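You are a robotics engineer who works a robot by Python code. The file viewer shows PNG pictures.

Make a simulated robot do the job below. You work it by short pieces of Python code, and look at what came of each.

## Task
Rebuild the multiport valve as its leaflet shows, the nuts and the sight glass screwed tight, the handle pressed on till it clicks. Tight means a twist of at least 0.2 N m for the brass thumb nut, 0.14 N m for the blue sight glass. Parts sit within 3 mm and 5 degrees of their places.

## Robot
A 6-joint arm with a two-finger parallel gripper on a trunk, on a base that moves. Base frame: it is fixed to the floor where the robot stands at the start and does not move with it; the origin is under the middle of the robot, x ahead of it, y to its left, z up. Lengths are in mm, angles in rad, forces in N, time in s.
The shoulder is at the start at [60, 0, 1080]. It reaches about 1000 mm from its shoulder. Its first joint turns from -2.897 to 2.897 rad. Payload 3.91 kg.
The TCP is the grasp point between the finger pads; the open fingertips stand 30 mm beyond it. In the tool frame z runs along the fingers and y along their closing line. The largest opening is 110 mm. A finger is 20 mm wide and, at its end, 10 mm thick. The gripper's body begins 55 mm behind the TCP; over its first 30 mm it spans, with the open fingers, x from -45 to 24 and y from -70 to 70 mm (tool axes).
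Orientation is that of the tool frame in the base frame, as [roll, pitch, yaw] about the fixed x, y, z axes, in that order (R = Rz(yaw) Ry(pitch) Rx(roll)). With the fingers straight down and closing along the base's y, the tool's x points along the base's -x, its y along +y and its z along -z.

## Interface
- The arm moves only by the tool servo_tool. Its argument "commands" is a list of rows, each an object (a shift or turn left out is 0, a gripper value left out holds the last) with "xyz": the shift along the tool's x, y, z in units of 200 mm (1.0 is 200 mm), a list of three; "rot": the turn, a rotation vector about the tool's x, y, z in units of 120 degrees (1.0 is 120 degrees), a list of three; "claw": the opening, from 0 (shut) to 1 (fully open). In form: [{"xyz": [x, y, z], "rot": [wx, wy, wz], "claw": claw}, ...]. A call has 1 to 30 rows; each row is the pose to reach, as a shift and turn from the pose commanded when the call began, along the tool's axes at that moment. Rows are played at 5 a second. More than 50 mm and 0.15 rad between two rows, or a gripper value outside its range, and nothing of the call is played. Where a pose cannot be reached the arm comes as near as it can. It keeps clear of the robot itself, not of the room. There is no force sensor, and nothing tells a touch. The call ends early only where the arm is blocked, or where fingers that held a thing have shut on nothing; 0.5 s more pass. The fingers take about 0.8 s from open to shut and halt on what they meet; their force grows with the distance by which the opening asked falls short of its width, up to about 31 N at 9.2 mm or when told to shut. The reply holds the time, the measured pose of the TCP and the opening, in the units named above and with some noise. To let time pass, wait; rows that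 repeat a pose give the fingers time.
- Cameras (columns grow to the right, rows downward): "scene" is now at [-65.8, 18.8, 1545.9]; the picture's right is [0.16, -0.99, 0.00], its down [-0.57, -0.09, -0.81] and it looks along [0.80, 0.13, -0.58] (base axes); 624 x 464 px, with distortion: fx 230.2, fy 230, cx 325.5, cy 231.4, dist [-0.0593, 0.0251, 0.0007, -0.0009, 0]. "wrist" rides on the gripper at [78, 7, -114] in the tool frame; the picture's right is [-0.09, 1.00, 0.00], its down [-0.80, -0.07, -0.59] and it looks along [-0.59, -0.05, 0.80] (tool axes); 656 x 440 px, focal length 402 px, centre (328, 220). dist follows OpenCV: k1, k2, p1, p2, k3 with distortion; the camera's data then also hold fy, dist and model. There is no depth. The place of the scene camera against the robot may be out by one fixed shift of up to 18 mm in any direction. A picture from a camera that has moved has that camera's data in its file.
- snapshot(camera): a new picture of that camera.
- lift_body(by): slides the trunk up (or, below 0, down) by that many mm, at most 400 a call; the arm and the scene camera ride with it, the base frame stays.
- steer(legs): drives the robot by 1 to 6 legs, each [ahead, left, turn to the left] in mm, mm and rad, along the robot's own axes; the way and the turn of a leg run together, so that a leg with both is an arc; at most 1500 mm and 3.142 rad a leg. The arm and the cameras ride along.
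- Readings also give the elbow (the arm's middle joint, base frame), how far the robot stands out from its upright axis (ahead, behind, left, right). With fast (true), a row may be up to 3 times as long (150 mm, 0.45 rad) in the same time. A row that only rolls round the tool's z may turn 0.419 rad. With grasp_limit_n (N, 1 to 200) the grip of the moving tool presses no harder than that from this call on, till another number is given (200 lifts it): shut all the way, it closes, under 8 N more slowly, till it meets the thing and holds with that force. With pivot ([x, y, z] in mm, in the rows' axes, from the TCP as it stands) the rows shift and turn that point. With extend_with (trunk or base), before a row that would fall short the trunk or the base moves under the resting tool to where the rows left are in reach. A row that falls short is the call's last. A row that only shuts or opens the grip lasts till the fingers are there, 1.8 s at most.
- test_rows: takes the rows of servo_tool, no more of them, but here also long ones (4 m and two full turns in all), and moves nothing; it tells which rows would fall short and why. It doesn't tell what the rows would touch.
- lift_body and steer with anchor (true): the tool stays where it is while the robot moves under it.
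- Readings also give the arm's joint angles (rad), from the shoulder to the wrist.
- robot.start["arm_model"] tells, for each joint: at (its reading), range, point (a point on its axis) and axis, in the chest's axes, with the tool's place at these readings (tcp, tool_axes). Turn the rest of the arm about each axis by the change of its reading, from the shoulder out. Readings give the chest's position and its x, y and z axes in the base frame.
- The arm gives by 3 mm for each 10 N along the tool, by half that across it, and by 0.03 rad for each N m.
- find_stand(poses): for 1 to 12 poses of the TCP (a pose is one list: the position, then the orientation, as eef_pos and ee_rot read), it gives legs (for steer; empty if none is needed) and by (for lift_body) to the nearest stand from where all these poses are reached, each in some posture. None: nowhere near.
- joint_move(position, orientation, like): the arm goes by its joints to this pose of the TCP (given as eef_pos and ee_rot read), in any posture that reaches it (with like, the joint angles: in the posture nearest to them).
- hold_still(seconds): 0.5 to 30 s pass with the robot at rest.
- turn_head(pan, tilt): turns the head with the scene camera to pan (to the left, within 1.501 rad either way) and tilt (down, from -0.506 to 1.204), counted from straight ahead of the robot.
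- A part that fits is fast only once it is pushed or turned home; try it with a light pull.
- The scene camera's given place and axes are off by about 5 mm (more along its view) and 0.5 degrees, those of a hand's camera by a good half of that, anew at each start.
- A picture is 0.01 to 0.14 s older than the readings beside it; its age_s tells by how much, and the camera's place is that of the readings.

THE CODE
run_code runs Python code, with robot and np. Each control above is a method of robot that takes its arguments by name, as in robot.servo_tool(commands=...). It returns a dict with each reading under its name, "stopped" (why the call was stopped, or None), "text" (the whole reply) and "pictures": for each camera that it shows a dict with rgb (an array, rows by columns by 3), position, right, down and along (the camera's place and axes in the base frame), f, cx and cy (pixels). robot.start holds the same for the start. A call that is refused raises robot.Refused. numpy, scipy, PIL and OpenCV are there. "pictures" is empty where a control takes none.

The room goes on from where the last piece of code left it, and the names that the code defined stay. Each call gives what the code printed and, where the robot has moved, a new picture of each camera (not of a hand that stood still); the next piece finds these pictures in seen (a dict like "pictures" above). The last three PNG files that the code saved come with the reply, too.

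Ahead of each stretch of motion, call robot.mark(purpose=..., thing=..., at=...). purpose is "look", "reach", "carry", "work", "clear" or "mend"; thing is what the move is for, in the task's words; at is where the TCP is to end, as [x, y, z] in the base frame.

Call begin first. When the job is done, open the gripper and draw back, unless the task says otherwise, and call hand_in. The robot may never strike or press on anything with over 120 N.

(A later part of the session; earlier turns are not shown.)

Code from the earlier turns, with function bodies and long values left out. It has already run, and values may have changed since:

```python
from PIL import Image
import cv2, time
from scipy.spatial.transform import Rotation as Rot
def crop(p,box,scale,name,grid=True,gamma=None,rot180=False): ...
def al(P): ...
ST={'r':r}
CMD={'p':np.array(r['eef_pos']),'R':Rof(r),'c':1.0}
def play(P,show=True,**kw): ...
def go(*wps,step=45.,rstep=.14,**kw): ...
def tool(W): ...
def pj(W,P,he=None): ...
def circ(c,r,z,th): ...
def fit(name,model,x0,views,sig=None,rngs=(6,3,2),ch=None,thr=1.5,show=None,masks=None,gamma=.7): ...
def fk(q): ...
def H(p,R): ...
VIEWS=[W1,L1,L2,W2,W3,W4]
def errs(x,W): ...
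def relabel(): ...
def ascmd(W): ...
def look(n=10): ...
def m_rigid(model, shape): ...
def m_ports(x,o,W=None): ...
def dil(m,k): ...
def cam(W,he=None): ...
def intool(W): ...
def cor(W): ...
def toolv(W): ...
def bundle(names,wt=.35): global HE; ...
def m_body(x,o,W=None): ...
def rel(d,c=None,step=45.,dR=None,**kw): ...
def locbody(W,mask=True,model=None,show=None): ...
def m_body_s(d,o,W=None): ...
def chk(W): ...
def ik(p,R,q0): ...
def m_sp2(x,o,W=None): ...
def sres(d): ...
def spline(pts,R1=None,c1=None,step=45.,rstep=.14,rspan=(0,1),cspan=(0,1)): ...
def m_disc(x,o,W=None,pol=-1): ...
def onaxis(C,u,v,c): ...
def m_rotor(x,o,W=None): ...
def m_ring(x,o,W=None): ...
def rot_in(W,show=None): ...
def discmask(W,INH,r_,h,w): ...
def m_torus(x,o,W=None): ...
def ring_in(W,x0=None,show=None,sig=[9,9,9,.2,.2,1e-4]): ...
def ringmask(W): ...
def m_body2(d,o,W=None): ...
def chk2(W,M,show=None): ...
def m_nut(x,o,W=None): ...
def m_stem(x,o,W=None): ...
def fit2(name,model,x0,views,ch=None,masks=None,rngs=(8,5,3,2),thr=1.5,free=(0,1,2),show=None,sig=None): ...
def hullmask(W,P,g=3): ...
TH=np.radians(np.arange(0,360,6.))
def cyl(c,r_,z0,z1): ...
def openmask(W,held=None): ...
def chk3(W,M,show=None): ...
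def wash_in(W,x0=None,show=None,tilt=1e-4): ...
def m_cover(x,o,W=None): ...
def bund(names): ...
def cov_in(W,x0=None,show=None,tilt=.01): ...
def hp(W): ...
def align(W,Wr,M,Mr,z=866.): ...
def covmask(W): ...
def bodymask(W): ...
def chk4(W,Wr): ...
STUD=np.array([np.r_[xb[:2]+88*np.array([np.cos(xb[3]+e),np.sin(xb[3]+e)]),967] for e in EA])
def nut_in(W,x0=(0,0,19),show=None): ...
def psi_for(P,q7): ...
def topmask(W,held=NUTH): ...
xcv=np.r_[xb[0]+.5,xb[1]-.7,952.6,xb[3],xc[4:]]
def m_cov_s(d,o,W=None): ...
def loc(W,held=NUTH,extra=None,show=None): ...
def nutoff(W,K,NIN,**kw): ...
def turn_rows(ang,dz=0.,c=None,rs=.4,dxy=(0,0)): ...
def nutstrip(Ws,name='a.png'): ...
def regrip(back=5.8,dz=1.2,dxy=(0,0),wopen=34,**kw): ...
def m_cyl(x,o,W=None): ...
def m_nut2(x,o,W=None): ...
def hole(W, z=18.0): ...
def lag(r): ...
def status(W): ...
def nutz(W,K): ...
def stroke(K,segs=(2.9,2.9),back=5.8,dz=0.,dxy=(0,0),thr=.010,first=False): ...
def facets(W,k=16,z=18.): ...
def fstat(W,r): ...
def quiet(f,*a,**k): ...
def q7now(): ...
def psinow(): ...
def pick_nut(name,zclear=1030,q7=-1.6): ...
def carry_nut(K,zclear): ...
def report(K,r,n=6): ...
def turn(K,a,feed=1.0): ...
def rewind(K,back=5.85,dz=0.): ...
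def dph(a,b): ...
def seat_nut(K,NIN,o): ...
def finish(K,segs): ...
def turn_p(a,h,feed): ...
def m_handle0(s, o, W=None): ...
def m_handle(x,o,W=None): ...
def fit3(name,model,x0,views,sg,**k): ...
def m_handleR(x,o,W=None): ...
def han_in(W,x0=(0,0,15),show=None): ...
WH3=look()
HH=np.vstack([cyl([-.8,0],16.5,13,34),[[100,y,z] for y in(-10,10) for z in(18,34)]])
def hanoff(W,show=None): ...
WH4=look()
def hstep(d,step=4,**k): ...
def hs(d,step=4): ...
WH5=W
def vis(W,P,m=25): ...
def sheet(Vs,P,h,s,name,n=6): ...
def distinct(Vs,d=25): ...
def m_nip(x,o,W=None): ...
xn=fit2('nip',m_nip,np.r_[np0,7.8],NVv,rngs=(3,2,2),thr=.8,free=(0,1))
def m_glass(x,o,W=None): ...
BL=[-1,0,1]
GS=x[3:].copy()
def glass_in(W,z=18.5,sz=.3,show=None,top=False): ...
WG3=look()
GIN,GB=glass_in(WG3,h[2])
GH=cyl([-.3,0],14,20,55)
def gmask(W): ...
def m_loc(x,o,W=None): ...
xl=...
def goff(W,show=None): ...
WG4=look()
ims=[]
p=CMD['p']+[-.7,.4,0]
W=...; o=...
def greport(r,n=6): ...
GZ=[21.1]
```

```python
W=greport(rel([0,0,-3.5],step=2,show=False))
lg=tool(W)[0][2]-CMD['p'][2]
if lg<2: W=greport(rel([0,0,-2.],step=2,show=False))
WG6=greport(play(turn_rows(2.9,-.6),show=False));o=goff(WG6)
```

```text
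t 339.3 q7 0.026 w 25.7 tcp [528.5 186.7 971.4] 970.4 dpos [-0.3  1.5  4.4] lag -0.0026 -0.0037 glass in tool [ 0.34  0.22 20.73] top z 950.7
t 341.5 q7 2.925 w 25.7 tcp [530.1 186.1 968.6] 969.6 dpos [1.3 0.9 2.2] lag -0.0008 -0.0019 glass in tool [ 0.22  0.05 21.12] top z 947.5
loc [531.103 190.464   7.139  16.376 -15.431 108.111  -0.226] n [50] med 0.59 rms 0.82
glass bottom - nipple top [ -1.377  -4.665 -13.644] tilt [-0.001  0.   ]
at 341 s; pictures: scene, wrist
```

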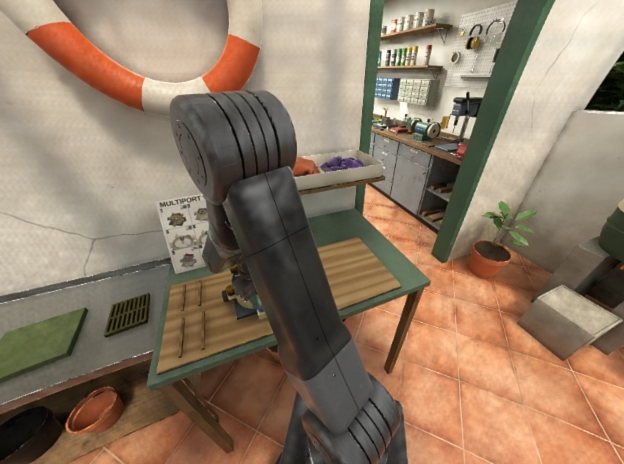

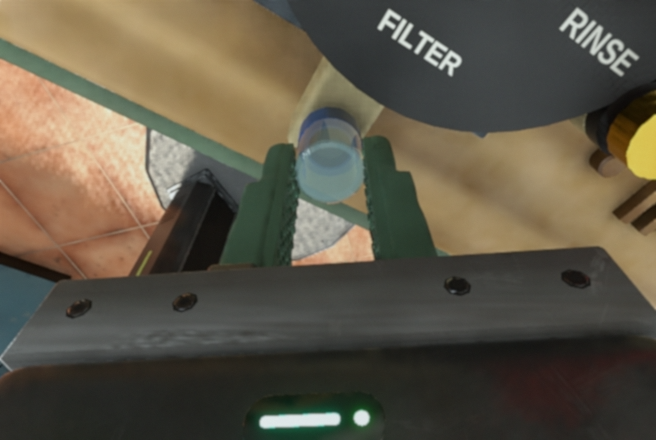

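```python
def gz(W):
    d=quiet(fit,'loc',m_cov_s,np.zeros(4),[W],sig=[9,9,1,.002],masks=[topmask(W,GH)|hullmask(W,cyl(STUD[0],14,940,970))|hullmask(W,cyl(STUD[1],14,940,970))],rngs=(7,4,2,2));return d
for W_ in (WG4,VIEWS[-4],WG6): print(gz(W_),toolv(W_)[0])
regrip(5.85,dz=0.,wopen=33,show=False)
GZ=[19.8];WG7=greport(ST['r']);h,_=glass_in(WG7,19.8,1.);assert np.hypot(*h[:2])<2.5
go((None,None,0.),show=False)
WG8=greport(play(turn_rows(2.95,-1.2),show=False))
```

```text
[-1.798 -0.745  0.969  0.   ] [530.145 185.846 978.394]
[-1.177 -0.367  1.133  0.   ] [529.768 186.759 974.754]
[ 0.327 -0.541 -0.149  0.   ] [530.066 186.077 968.648]
t 345.5 q7 -2.918 w 34.3 tcp [527.6 185.9 966.4] 966.1 dpos [-1.1  0.7 -0.1] lag 0.0014 0.0016 glass in tool [-0.06  0.23 17.51] top z 948.9
t 348.8 q7 0.026 w 25.8 tcp [529.1 184.9 966. ] 966.2 dpos [ 0.3 -0.2  0.8] lag -0.0066 -0.0057 glass in tool [-0.5   0.25 17.95] top z 948.1
at 349 s; pictures: scene, wrist
```

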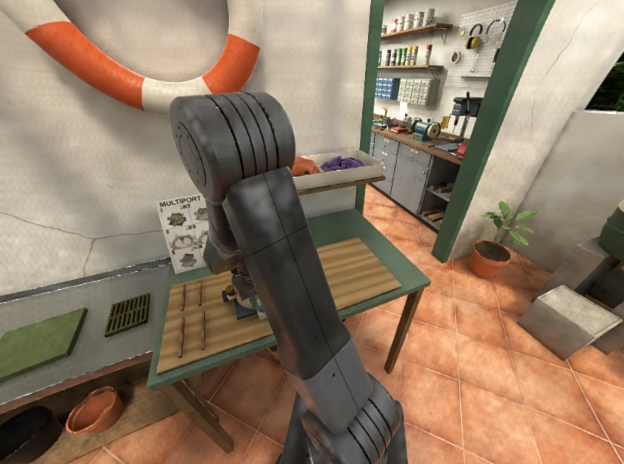

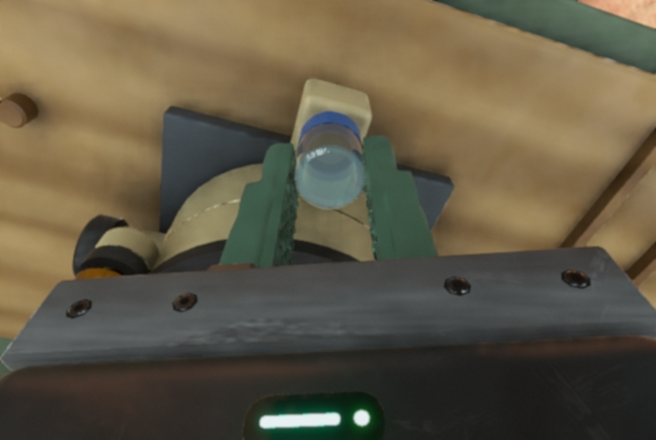

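```python
import inspect
GZ=[18.]
robot.mark(purpose='work',thing='blue sight glass',at=[528.8,185.2,964.1])
r=play(turn_rows(2.85,-1.1),show=False)
W=greport(r)
crop(W,(228,120,428,320),3,'g.png',1.0)
```

```text
t 351.0 q7 2.876 w 25.7 tcp [528.6 187.5 964.7] 965.2 dpos [-0.2  2.4  0.5] lag 0.0012 0.0013 glass in tool [-0.48  0.11 18.23] top z 946.4
at 351 s; pictures: scene, wrist, g.png
```

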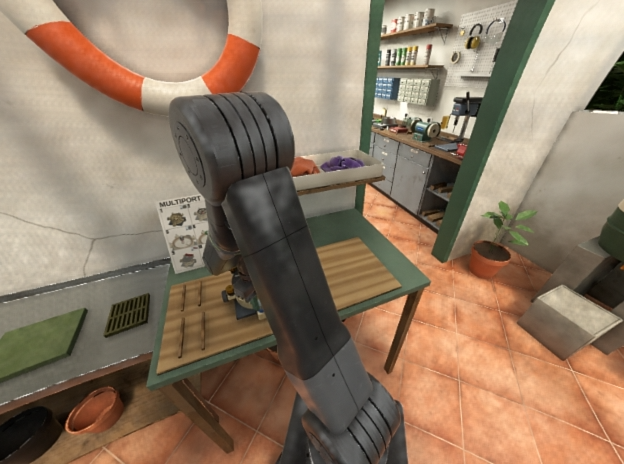

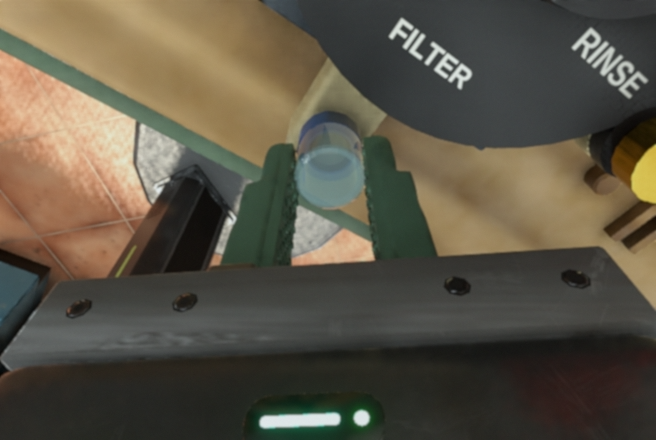

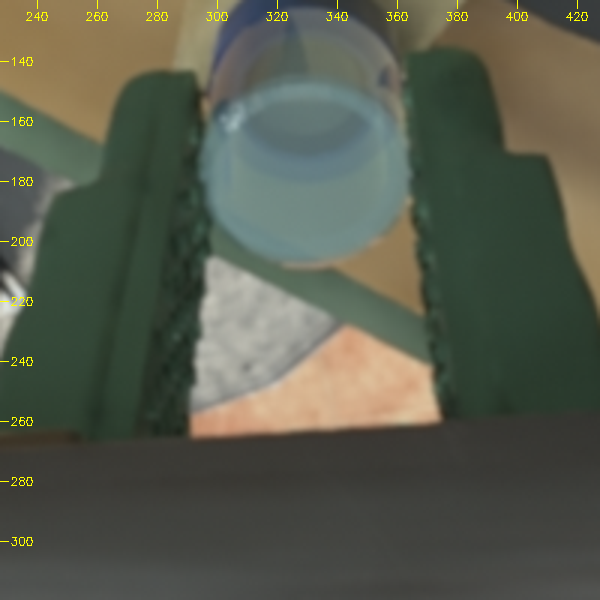

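```python
robot.mark(purpose='work',thing='blue sight glass',at=[528.8,185.2,963.2])
regrip(5.8,dz=0.,wopen=33,show=False)
r=go((None,None,0.),show=False)
W1=greport(r)
r=play(turn_rows(2.9,-1.0),show=False)
W2=greport(r)
crop(W1,(228,70,428,270),3,'g1.png',1.0);crop(W2,(228,70,428,270),3,'g2.png',1.0)
```

```text
t 355.8 q7 -2.923 w 26.0 tcp [528.7 185.3 964.1] 964.1 dpos [-0.1  0.1 -0.1] lag -0.0006 0.0007 glass in tool [-0.06  0.17 15.95] top z 948.1
t 357.8 q7 -0.024 w 26.2 tcp [528.9 185.1 962.1] 963.2 dpos [ 0.1 -0.1 -1. ] lag -0.0026 -0.0036 glass in tool [-0.45  0.3  16.73] top z 945.4
at 358 s; pictures: scene, wrist, g1.png, g2.png
```

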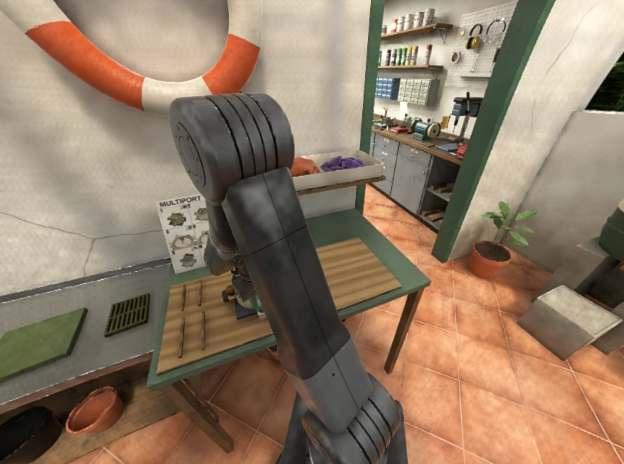

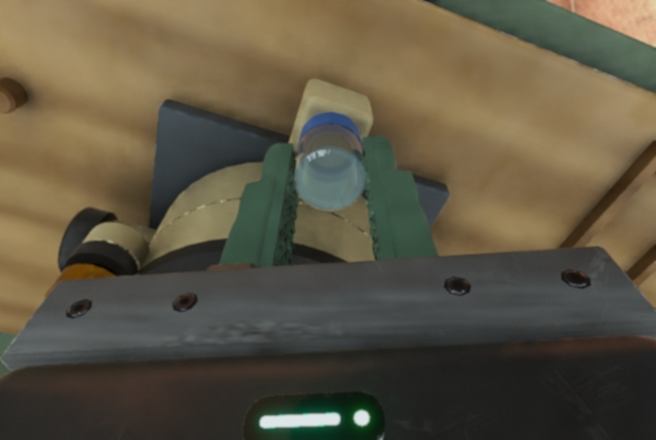

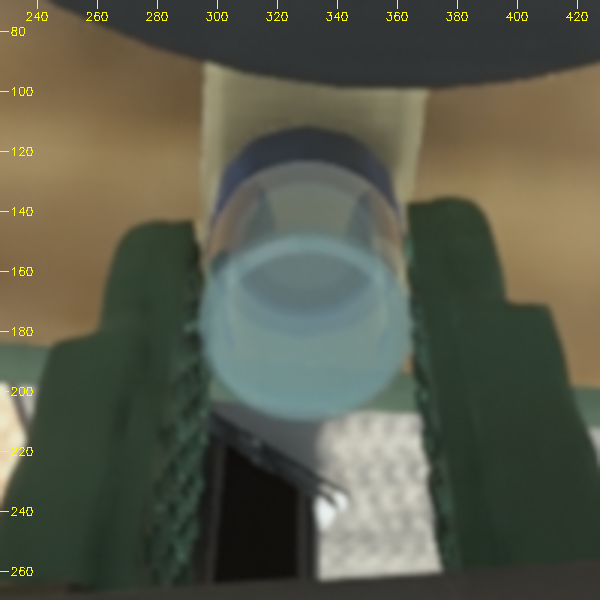

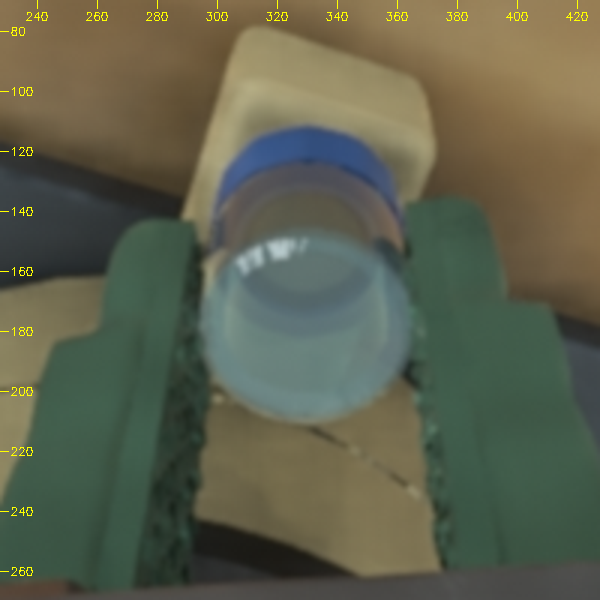

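```python
GZ=[17.]
robot.mark(purpose='work',thing='blue sight glass',at=[528.8,185.2,962.2])
r=play(turn_rows(2.9,-1.0),show=False)
W3=greport(r)
crop(W3,(228,70,428,270),3,'g3.png',1.0);crop(W,(228,70,428,270),3,'g0.png',1.0)
```

```text
t 359.8 q7 2.873 w 26.2 tcp [528.6 186.  962.1] 960.8 dpos [-0.1  0.8 -0. ] lag -0.0008 -0.0005 glass in tool [-0.46  0.07 16.98] top z 945.2
at 360 s; pictures: scene, wrist, g3.png, g0.png
```

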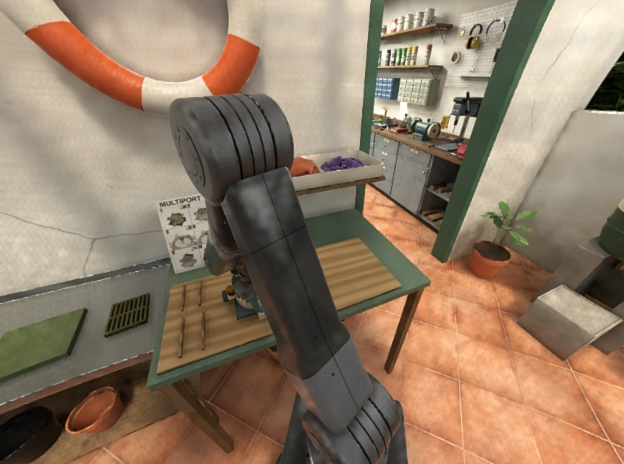

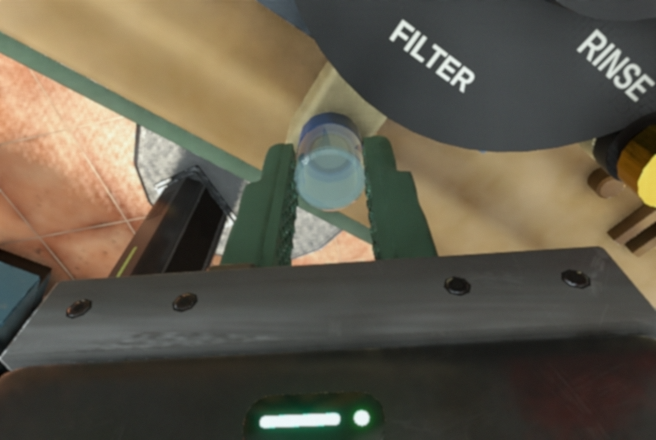

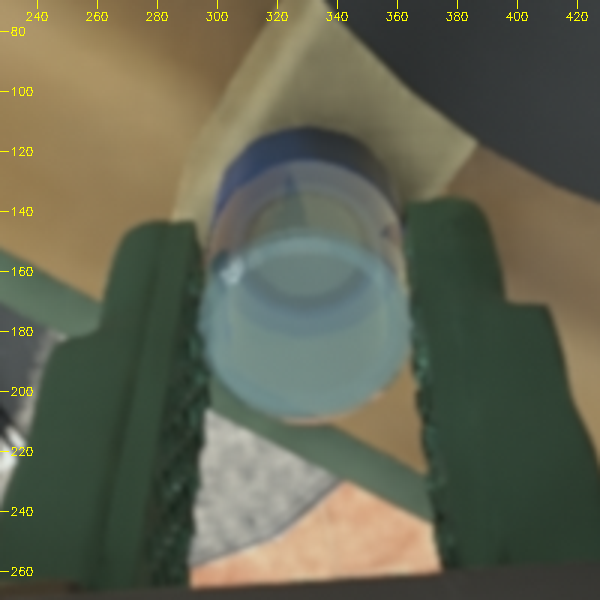

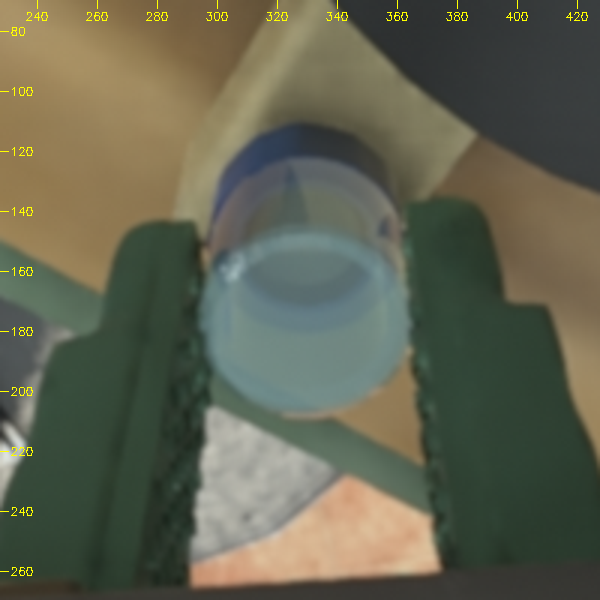

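```python
print(GS,xn,len(VIEWS))
for i,V in enumerate(VIEWS[-9:]):
    p,R=toolv(V);print(i-9,p.round(1),np.arctan2(R[1,0],R[0,0]).round(3))
```

```text
[13.287 33.444 13.606] [529.073 186.155 920.605   8.043] 165
-9 [528.5 186.7 971.4] -2.226
-8 [528.5 186.7 971.4] -2.225
-7 [530.1 186.1 968.6] 1.16
-6 [527.6 185.9 966.4] 0.73
-5 [529.1 185.  966. ] -2.227
-4 [528.6 187.5 964.7] 1.213
-3 [528.7 185.3 964.1] 0.729
-2 [528.9 185.1 962.1] -2.175
-1 [528.6 186.  962.1] 1.211
at 360 s; pictures: none, as the robot has not moved
```

```python
for i in (-7,-6,-4,-3,-1):
    V=VIEWS[i]
    try:
        d=gz(V)
    except Exception as e: print(e);continue
    p,R=toolv(V)
    out=[]
    for z0 in (945,):
        x=quiet(fit,'tmp',m_glass,np.r_[p[:2],z0,GS],[V],ch=BL,rngs=(8,5,3,2),thr=.8,sig=[9,9,9,.01,.01,.01])
        out.append((x[:3]-d[:3]).round(2))
    print(i,'cover off',d.round(2),'tcp corr',(p-d[:3]).round(2),'glass',out)
import cv2
def blink(A,B,box,sc,name):
    a=crop(A,box,sc,name,.8);b=crop(B,box,sc,name,.8);Image.fromarray(np.hstack([a,b])).save(name)
blink(VIEWS[-4],VIEWS[-1],(280,70,400,220),6,'b1.png')
blink(VIEWS[-5],VIEWS[-2],(270,70,390,220),6,'b2.png')
blink(VIEWS[-6],VIEWS[-3],(270,70,390,220),6,'b3.png')
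```

```text
-7 cover off [ 0.33 -0.54 -0.15  0.  ] tcp corr [529.75 186.61 968.8 ] glass [array([529.85, 186.78, 947.7 ])]
-6 cover off [-2.21 -1.16  0.54 -0.  ] tcp corr [529.83 187.06 965.84] glass [array([530.15, 186.92, 948.6 ])]
-4 cover off [-1.25  0.44  0.75 -0.  ] tcp corr [529.87 187.11 963.92] glass [array([529.81, 186.62, 945.66])]
-3 cover off [-1.25 -1.67  1.69 -0.  ] tcp corr [529.91 186.99 962.39] glass [array([530.19, 186.96, 946.7 ])]
-1 cover off [-1.29 -1.11  1.16  0.  ] tcp corr [529.91 187.13 960.97] glass [array([529.76, 186.62, 944.01])]
at 360 s; pictures: b1.png, b2.png, b3.png
```

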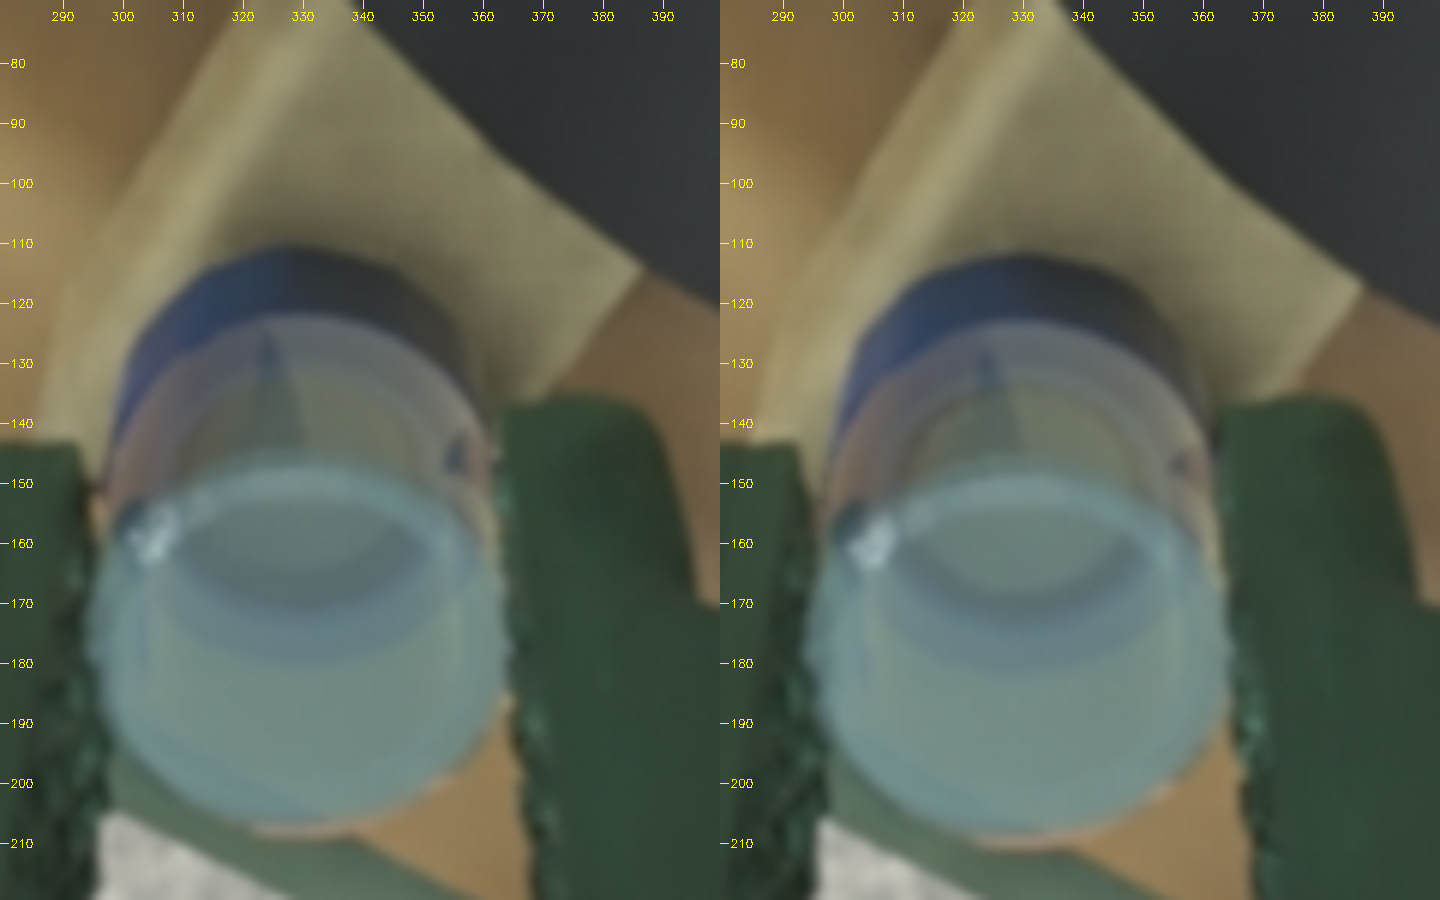

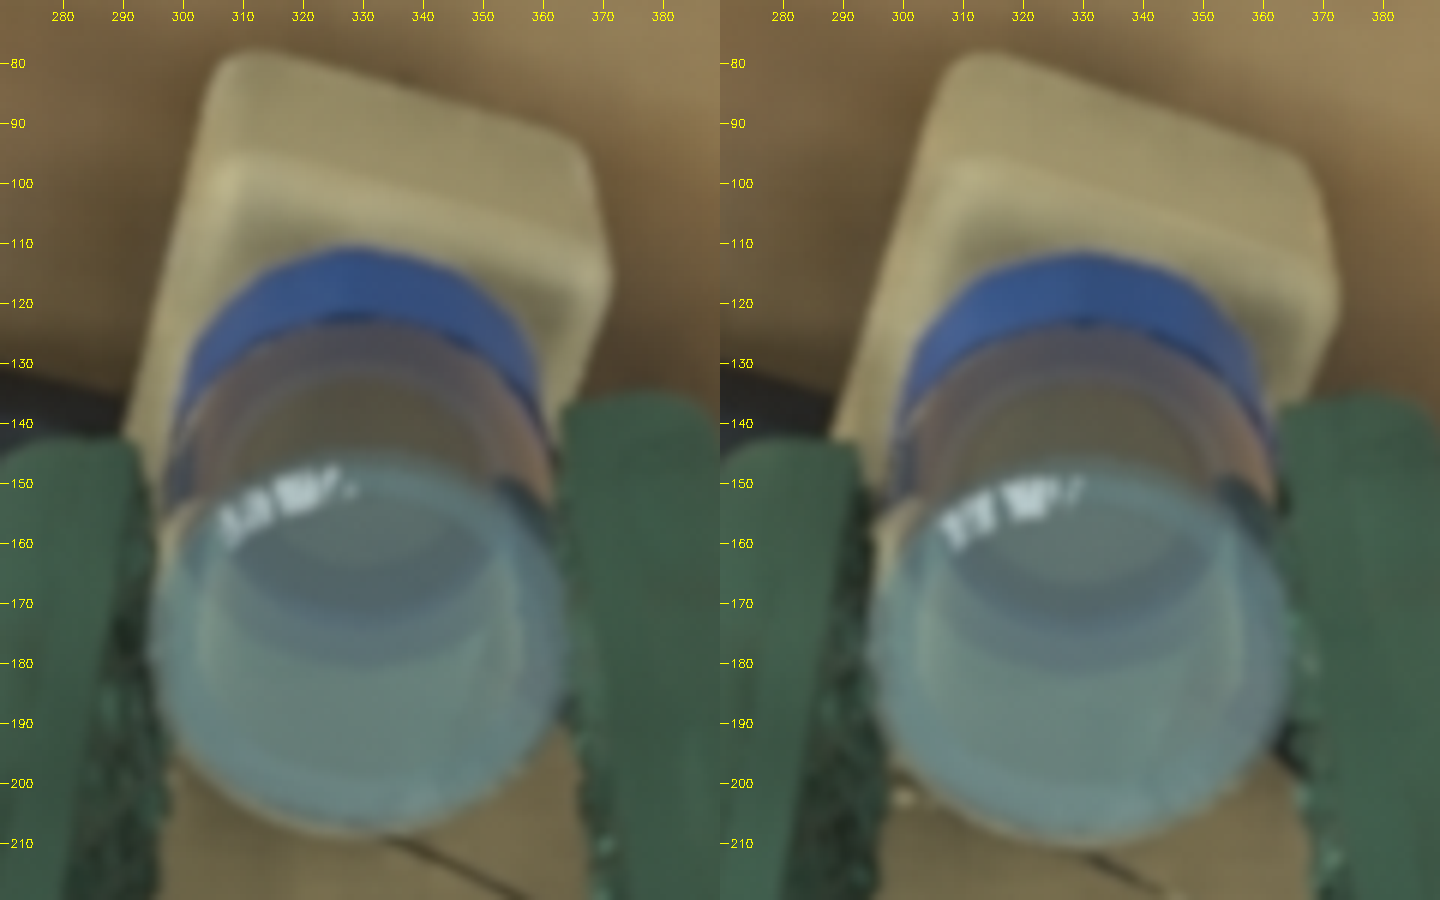

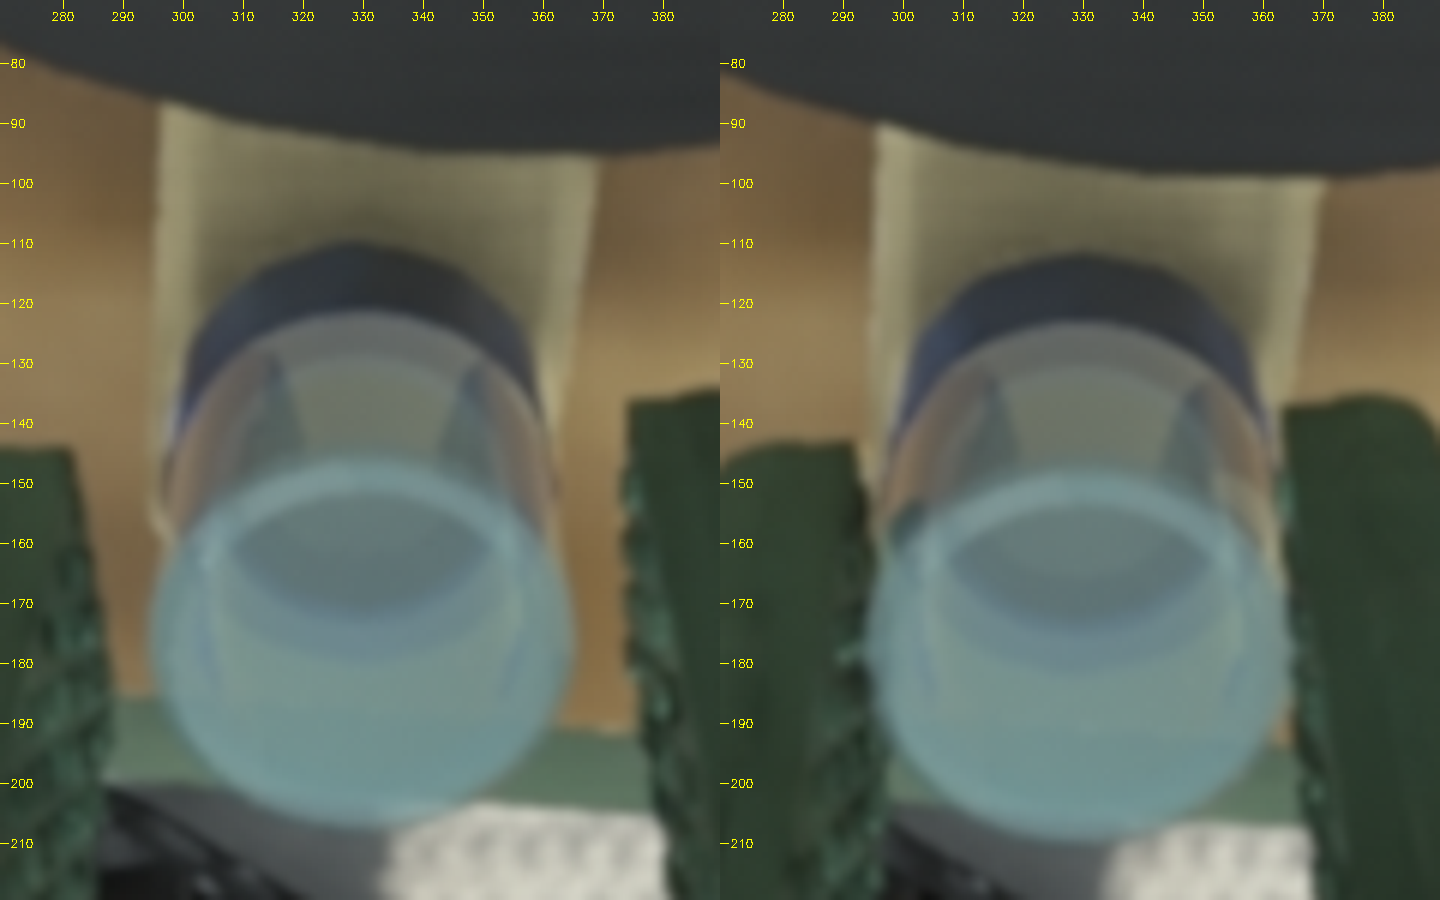

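```python
robot.mark(purpose='work',thing='blue sight glass',at=[528.8,185.2,962.6])
regrip(5.8,dz=1.0,wopen=33,show=False)
r=go((None,None,0.),show=False)
GZ=[17.]
W1=greport(r)
r=play(turn_rows(2.9,-0.6),show=False)
W2=greport(r)
blink(VIEWS[-5],VIEWS[-2],(270,70,390,220),6,'b1.png')
blink(VIEWS[-4],VIEWS[-1],(270,70,390,220),6,'b2.png')
```

```text
t 364.7 q7 -2.925 w 26.3 tcp [529.4 185.8 963.2] 963.3 dpos [0.7 0.6 0. ] lag -0.0006 -0.0020 glass in tool [-0.4   0.18 17.37] top z 945.8
t 367.5 q7 -0.024 w 26.0 tcp [529.  186.9 963.6] 963.2 dpos [0.3 1.7 1.1] lag -0.0006 0.0011 glass in tool [ 0.39  0.18 18.52] top z 945.1
at 368 s; pictures: scene, wrist, b1.png, b2.png
```

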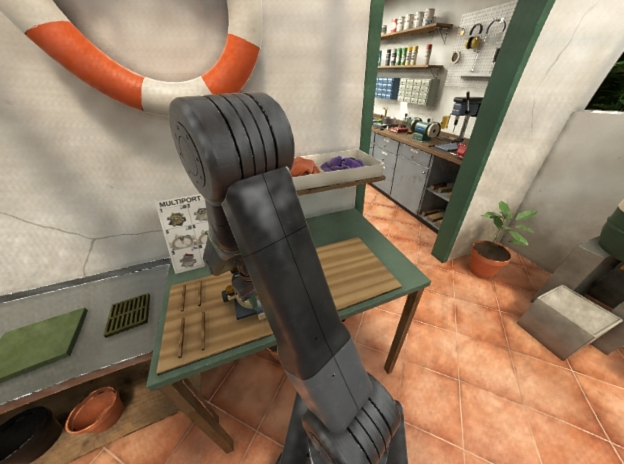

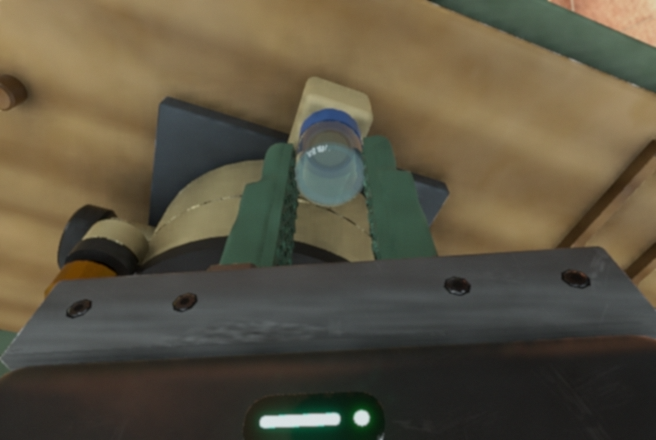

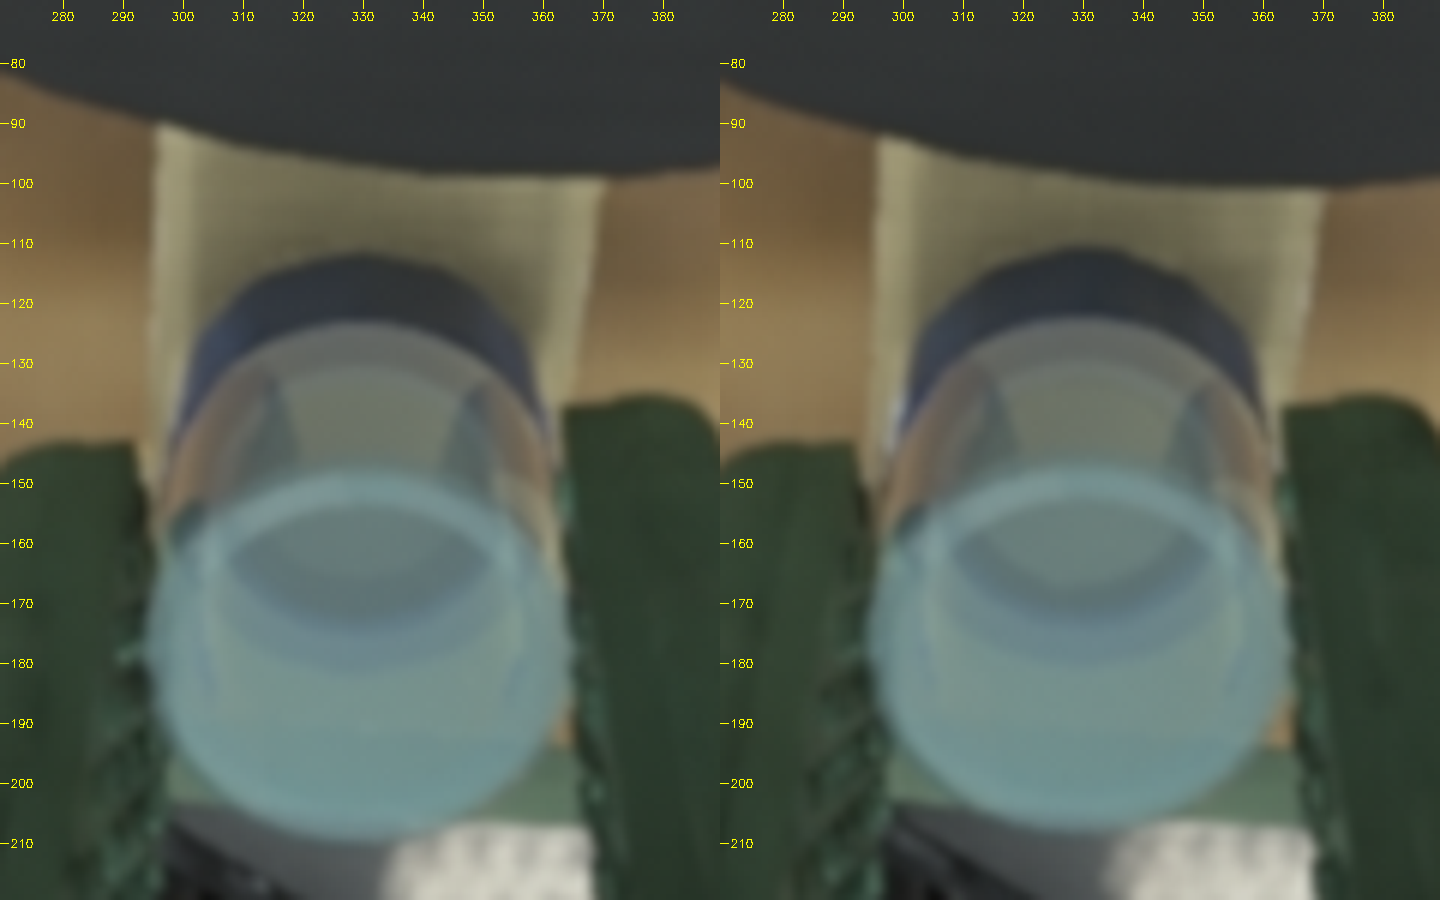

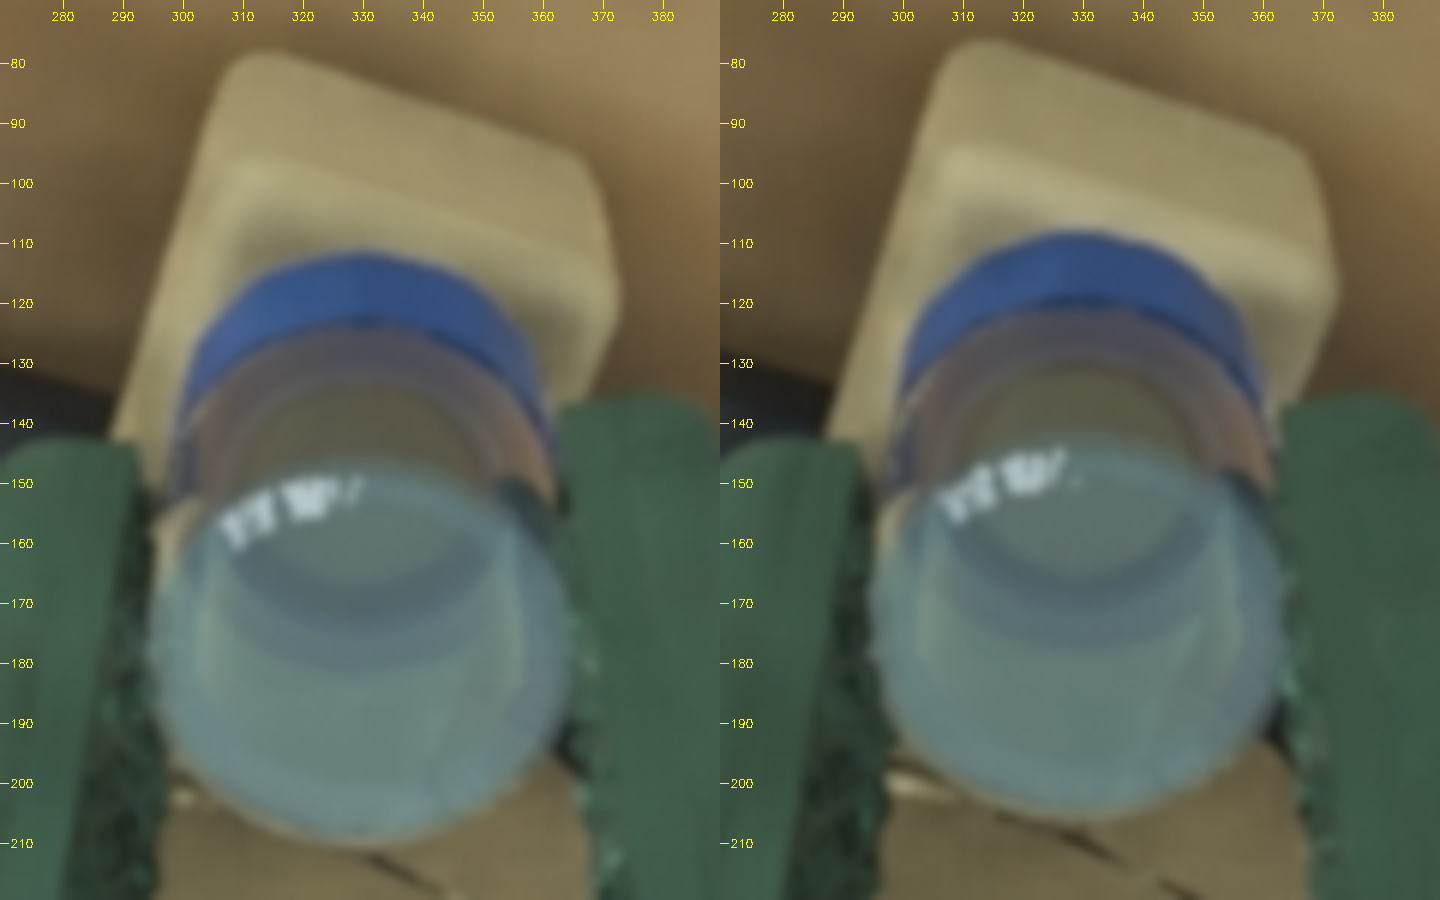

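```python
from scipy.ndimage import map_coordinates,gaussian_filter1d
import PIL.ImageDraw as ID
def prof(V,x0=324,x1=335):
    a=np.asarray(V['rgb'],float)[:,x0:x1].mean(1);return a
def peaks(V):
    a=prof(V);g=a.mean(1);d=np.gradient(g);out=[]
    for y in range(88,216):
        if abs(d[y])>abs(d[y-1]) and abs(d[y])>=abs(d[y+1]) and abs(d[y])>1.2:
            A,B,C=abs(d[y-1]),abs(d[y]),abs(d[y+1]);out.append('%.1f(%+.0f)'%(y+.5*(A-C)/(A-2*B+C),d[y]))
    return ' '.join(out)
for i in (-10,-7,-4,-1): print(i,peaks(VIEWS[i]))
for i in (-8,-5,-2): print(i,peaks(VIEWS[i]))
for i in (-9,-6,-3): print(i,peaks(VIEWS[i]))
# facets: radius of collar's bottom edge vs. angle in tool frame
im=Image.new('RGB',(1200,1000),'white');dr=ID.Draw(im)
for k,i in enumerate(range(-8,0)):
    V=VIEWS[i];p,R=toolv(V)
    x=quiet(fit,'tmp',m_glass,np.r_[p[:2],945,GS],[V],ch=BL,rngs=(8,5,3,2),thr=.8,sig=[9,9,9,.01,.01,.01])
    c=x[:3]-[0,0,x[4]];angs=np.radians(np.arange(-70,71,2.));rs=np.arange(12,15.5,.05);out=[]
    g=np.asarray(V['rgb'],float);g=g[...,0]+g[...,1]
    for a in angs:
        u=R@[np.cos(a),np.sin(a),0];uv=pj(V,c+rs[:,None]*u);v=map_coordinates(g,[uv[:,1],uv[:,0]],order=3)
        d=np.gradient(gaussian_filter1d(v,4));w=np.clip(d-.4*d.max(),0,None);out.append((w*rs).sum()/w.sum())
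    out=np.array(out);o=out-np.polyval(np.polyfit(angs,out,3),angs)
    best=[(abs((o*np.exp(-1j*n*angs)).mean())*2,n,np.degrees(-np.angle((o*np.exp(-1j*n*angs)).mean())/n)) for n in (10,12,14,16,18,20,24)]
    print(i,' '.join('%d:%.2f@%.0f'%(n,A,ph) for A,n,ph in best))
    dr.line([(600+np.degrees(a)*8,60+k*120-v*200) for a,v in zip(angs,o)],fill='black');dr.text((5,60+k*120),str(i),fill='red')
im.save('f.png')
```

```text
-10 93.3(+4) 101.1(-6) 106.7(-9) 111.5(-2) 116.8(-4) 124.9(+2) 128.0(-3) 141.5(+8) 147.9(-6) 156.8(-2) 167.8(+3) 175.5(+3) 193.6(+1) 199.3(-3) 203.5(-7)
-7 99.3(+4) 106.5(-5) 110.9(-16) 121.2(-7) 123.9(+3) 129.7(+2) 132.8(-2) 147.3(+10) 152.2(-7) 163.5(-2) 172.2(+3) 180.9(+3) 199.1(+2) 205.2(-4) 209.0(-9) 212.4(+2)
-4 89.4(+1) 99.8(+2) 107.2(-4) 111.8(-15) 122.0(-5) 130.6(+2) 133.3(-2) 146.0(+5) 148.9(+13) 153.2(-8) 166.6(-3) 173.4(+3) 182.0(+3) 200.2(+3) 206.9(-3) 210.9(-16) 214.5(+6)
-1 98.8(+5) 108.1(-25) 118.6(-7) 121.3(+5) 126.8(+2) 129.4(-2) 132.2(+4) 144.6(+9) 150.6(-5) 165.0(-3) 170.9(+3) 178.1(+3) 197.3(+2) 203.1(-2) 206.7(-13) 212.1(+7)
-8 93.1(+16) 104.1(-3) 110.0(-10) 121.6(+17) 128.9(+4) 146.3(+8) 151.8(-7) 172.7(+4) 179.8(+2) 201.3(+1) 207.1(-13) 214.6(+2)
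-5 97.1(+17) 105.1(-2) 111.8(-12) 123.2(+18) 130.6(+4) 148.4(+8) 153.8(-7) 165.4(-2) 174.3(+4) 181.8(+2) 209.5(-13)
-2 98.8(+18) 103.2(-2) 105.1(-2) 110.8(-13) 122.5(+16) 129.8(+4) 147.6(+7) 152.8(-6) 166.9(-3) 173.0(+4) 180.3(+2) 201.9(+2) 207.8(-13)
-9 96.0(-2) 101.1(-5) 106.6(-9) 117.7(+14) 124.9(+2) 128.2(-2) 142.1(+10) 147.1(-7) 157.5(-1) 167.2(+4) 175.4(+2) 199.4(-3) 203.6(-10) 211.1(+12) 212.7(+12)
-6 95.4(-2) 100.6(-3) 105.9(-4) 110.6(-9) 122.0(+16) 125.7(-1) 129.8(+2) 144.4(+5) 147.5(+9) 152.8(-5) 164.2(-3) 171.7(+4) 180.4(+2) 204.8(-3) 209.1(-16)
-3 95.2(-1) 106.2(-2) 111.9(-15) 115.5(+1) 123.0(+15) 127.3(-1) 130.7(+2) 133.1(-2) 135.6(+2) 145.3(+5) 148.9(+9) 154.0(-5) 167.9(-5) 173.2(+4) 182.0(+3) 206.6(-3) 211.0(-20)
-8 10:0.04@-6 12:0.08@6 14:0.05@4 16:0.04@-3 18:0.05@-1 20:0.03@-7 24:0.04@3
-7 10:0.05@5 12:0.07@5 14:0.02@-1 16:0.02@-5 18:0.05@-0 20:0.00@3 24:0.01@-0
-6 10:0.02@10 12:0.11@1 14:0.05@3 16:0.05@-8 18:0.06@-2 20:0.01@-9 24:0.03@2
-5 10:0.01@-12 12:0.14@6 14:0.06@3 16:0.08@-6 18:0.03@6 20:0.06@7 24:0.04@-1
-4 10:0.05@6 12:0.06@5 14:0.03@2 16:0.03@-8 18:0.02@2 20:0.02@7 24:0.02@1
-3 10:0.05@7 12:0.10@6 14:0.03@1 16:0.03@-6 18:0.03@7 20:0.02@8 24:0.00@3
-2 10:0.05@17 12:0.14@8 14:0.03@3 16:0.08@-6 18:0.02@2 20:0.03@3 24:0.02@-4
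-1 10:0.01@-13 12:0.08@3 14:0.05@3 16:0.04@-8 18:0.03@-3 20:0.03@9 24:0.03@-2
at 368 s; pictures: f.png
```

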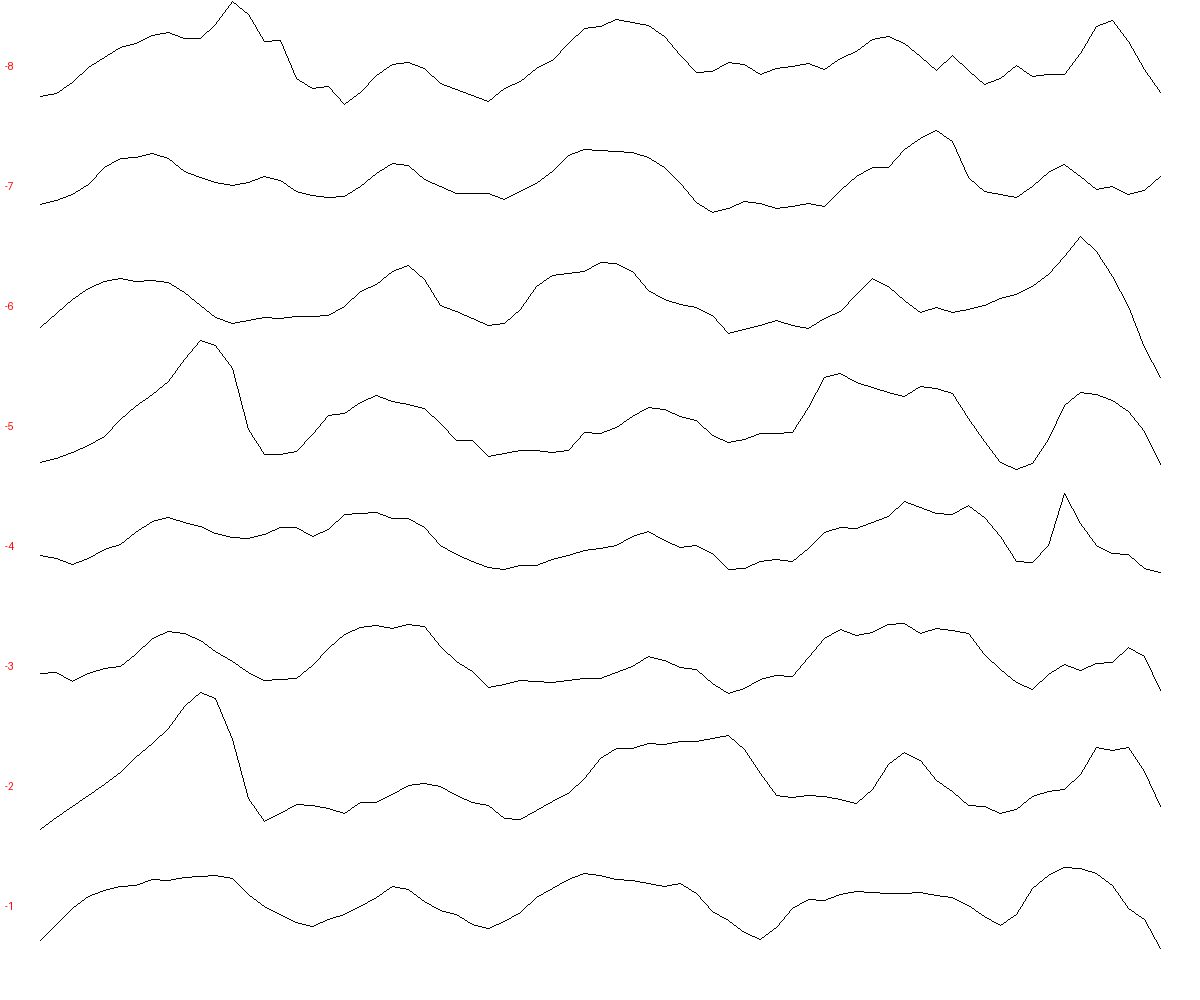

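```python
def facets(idx,name='f.png'):
    im=Image.new('RGB',(1200,130*len(idx)),'white');dr=ID.Draw(im)
    for k,i in enumerate(idx):
        V=VIEWS[i];p,R=toolv(V)
        x=quiet(fit,'tmp',m_glass,np.r_[p[:2],945,GS],[V],ch=BL,rngs=(8,5,3,2),thr=.8,sig=[9,9,9,.01,.01,.01])
        c=x[:3]-[0,0,x[4]];angs=np.radians(np.arange(-70,71,2.));rs=np.arange(12,15.5,.05);out=[]
        g=np.asarray(V['rgb'],float);g=g[...,0]+g[...,1]
        for a in angs:
            u=R@[np.cos(a),np.sin(a),0];uv=pj(V,c+rs[:,None]*u);v=map_coordinates(g,[uv[:,1],uv[:,0]],order=3)
            d=np.gradient(gaussian_filter1d(v,4));w=np.clip(d-.4*d.max(),0,None);out.append((w*rs).sum()/w.sum())
        out=np.array(out);o=out-np.polyval(np.polyfit(angs,out,3),angs);z=(o*np.exp(-12j*angs)).mean()
        print(i,'amp %.2f phase %.1f'%(2*abs(z),np.degrees(-np.angle(z)/12)),peaks(V))
        dr.line([(600+np.degrees(a)*8,60+k*120-v*200) for a,v in zip(angs,o)],fill='black');dr.text((5,60+k*120),str(i),fill='red')
    im.save(name)
robot.mark(purpose='work',thing='blue sight glass',at=[528.8,185.2,962.5])
r=play(turn_rows(np.pi/4,-0.1,rs=.27),show=False)
GZ=[18.3]
W3=greport(r,10)
facets((-3,-2,-1))
blink(VIEWS[-2],VIEWS[-1],(280,85,380,220),7,'b2.png')
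```

```text
t 368.8 q7 0.754 w 26.0 tcp [528.7 185.2 963.7] 964.3 dpos [-0.1  0.   1.3] lag 0.0098 0.0099 glass in tool [-0.1   0.09 19.13] top z 944.6
-3 amp 0.14 phase 7.8 98.8(+18) 103.2(-2) 105.1(-2) 110.8(-13) 122.5(+16) 129.8(+4) 147.6(+7) 152.8(-6) 166.9(-3) 173.0(+4) 180.3(+2) 201.9(+2) 207.8(-13)
-2 amp 0.08 phase 3.4 98.8(+5) 108.1(-25) 118.6(-7) 121.3(+5) 126.8(+2) 129.4(-2) 132.2(+4) 144.6(+9) 150.6(-5) 165.0(-3) 170.9(+3) 178.1(+3) 197.3(+2) 203.1(-2) 206.7(-13) 212.1(+7)
-1 amp 0.10 phase 14.9 98.5(+9) 105.0(-4) 108.9(-27) 121.2(+5) 127.3(+2) 130.0(-3) 132.8(+4) 144.5(+9) 150.7(-12) 164.9(-4) 170.3(+3) 178.2(+8) 196.4(+3) 202.4(-2) 206.6(-10) 212.7(+2)
at 369 s; pictures: scene, wrist, f.png, b2.png
```

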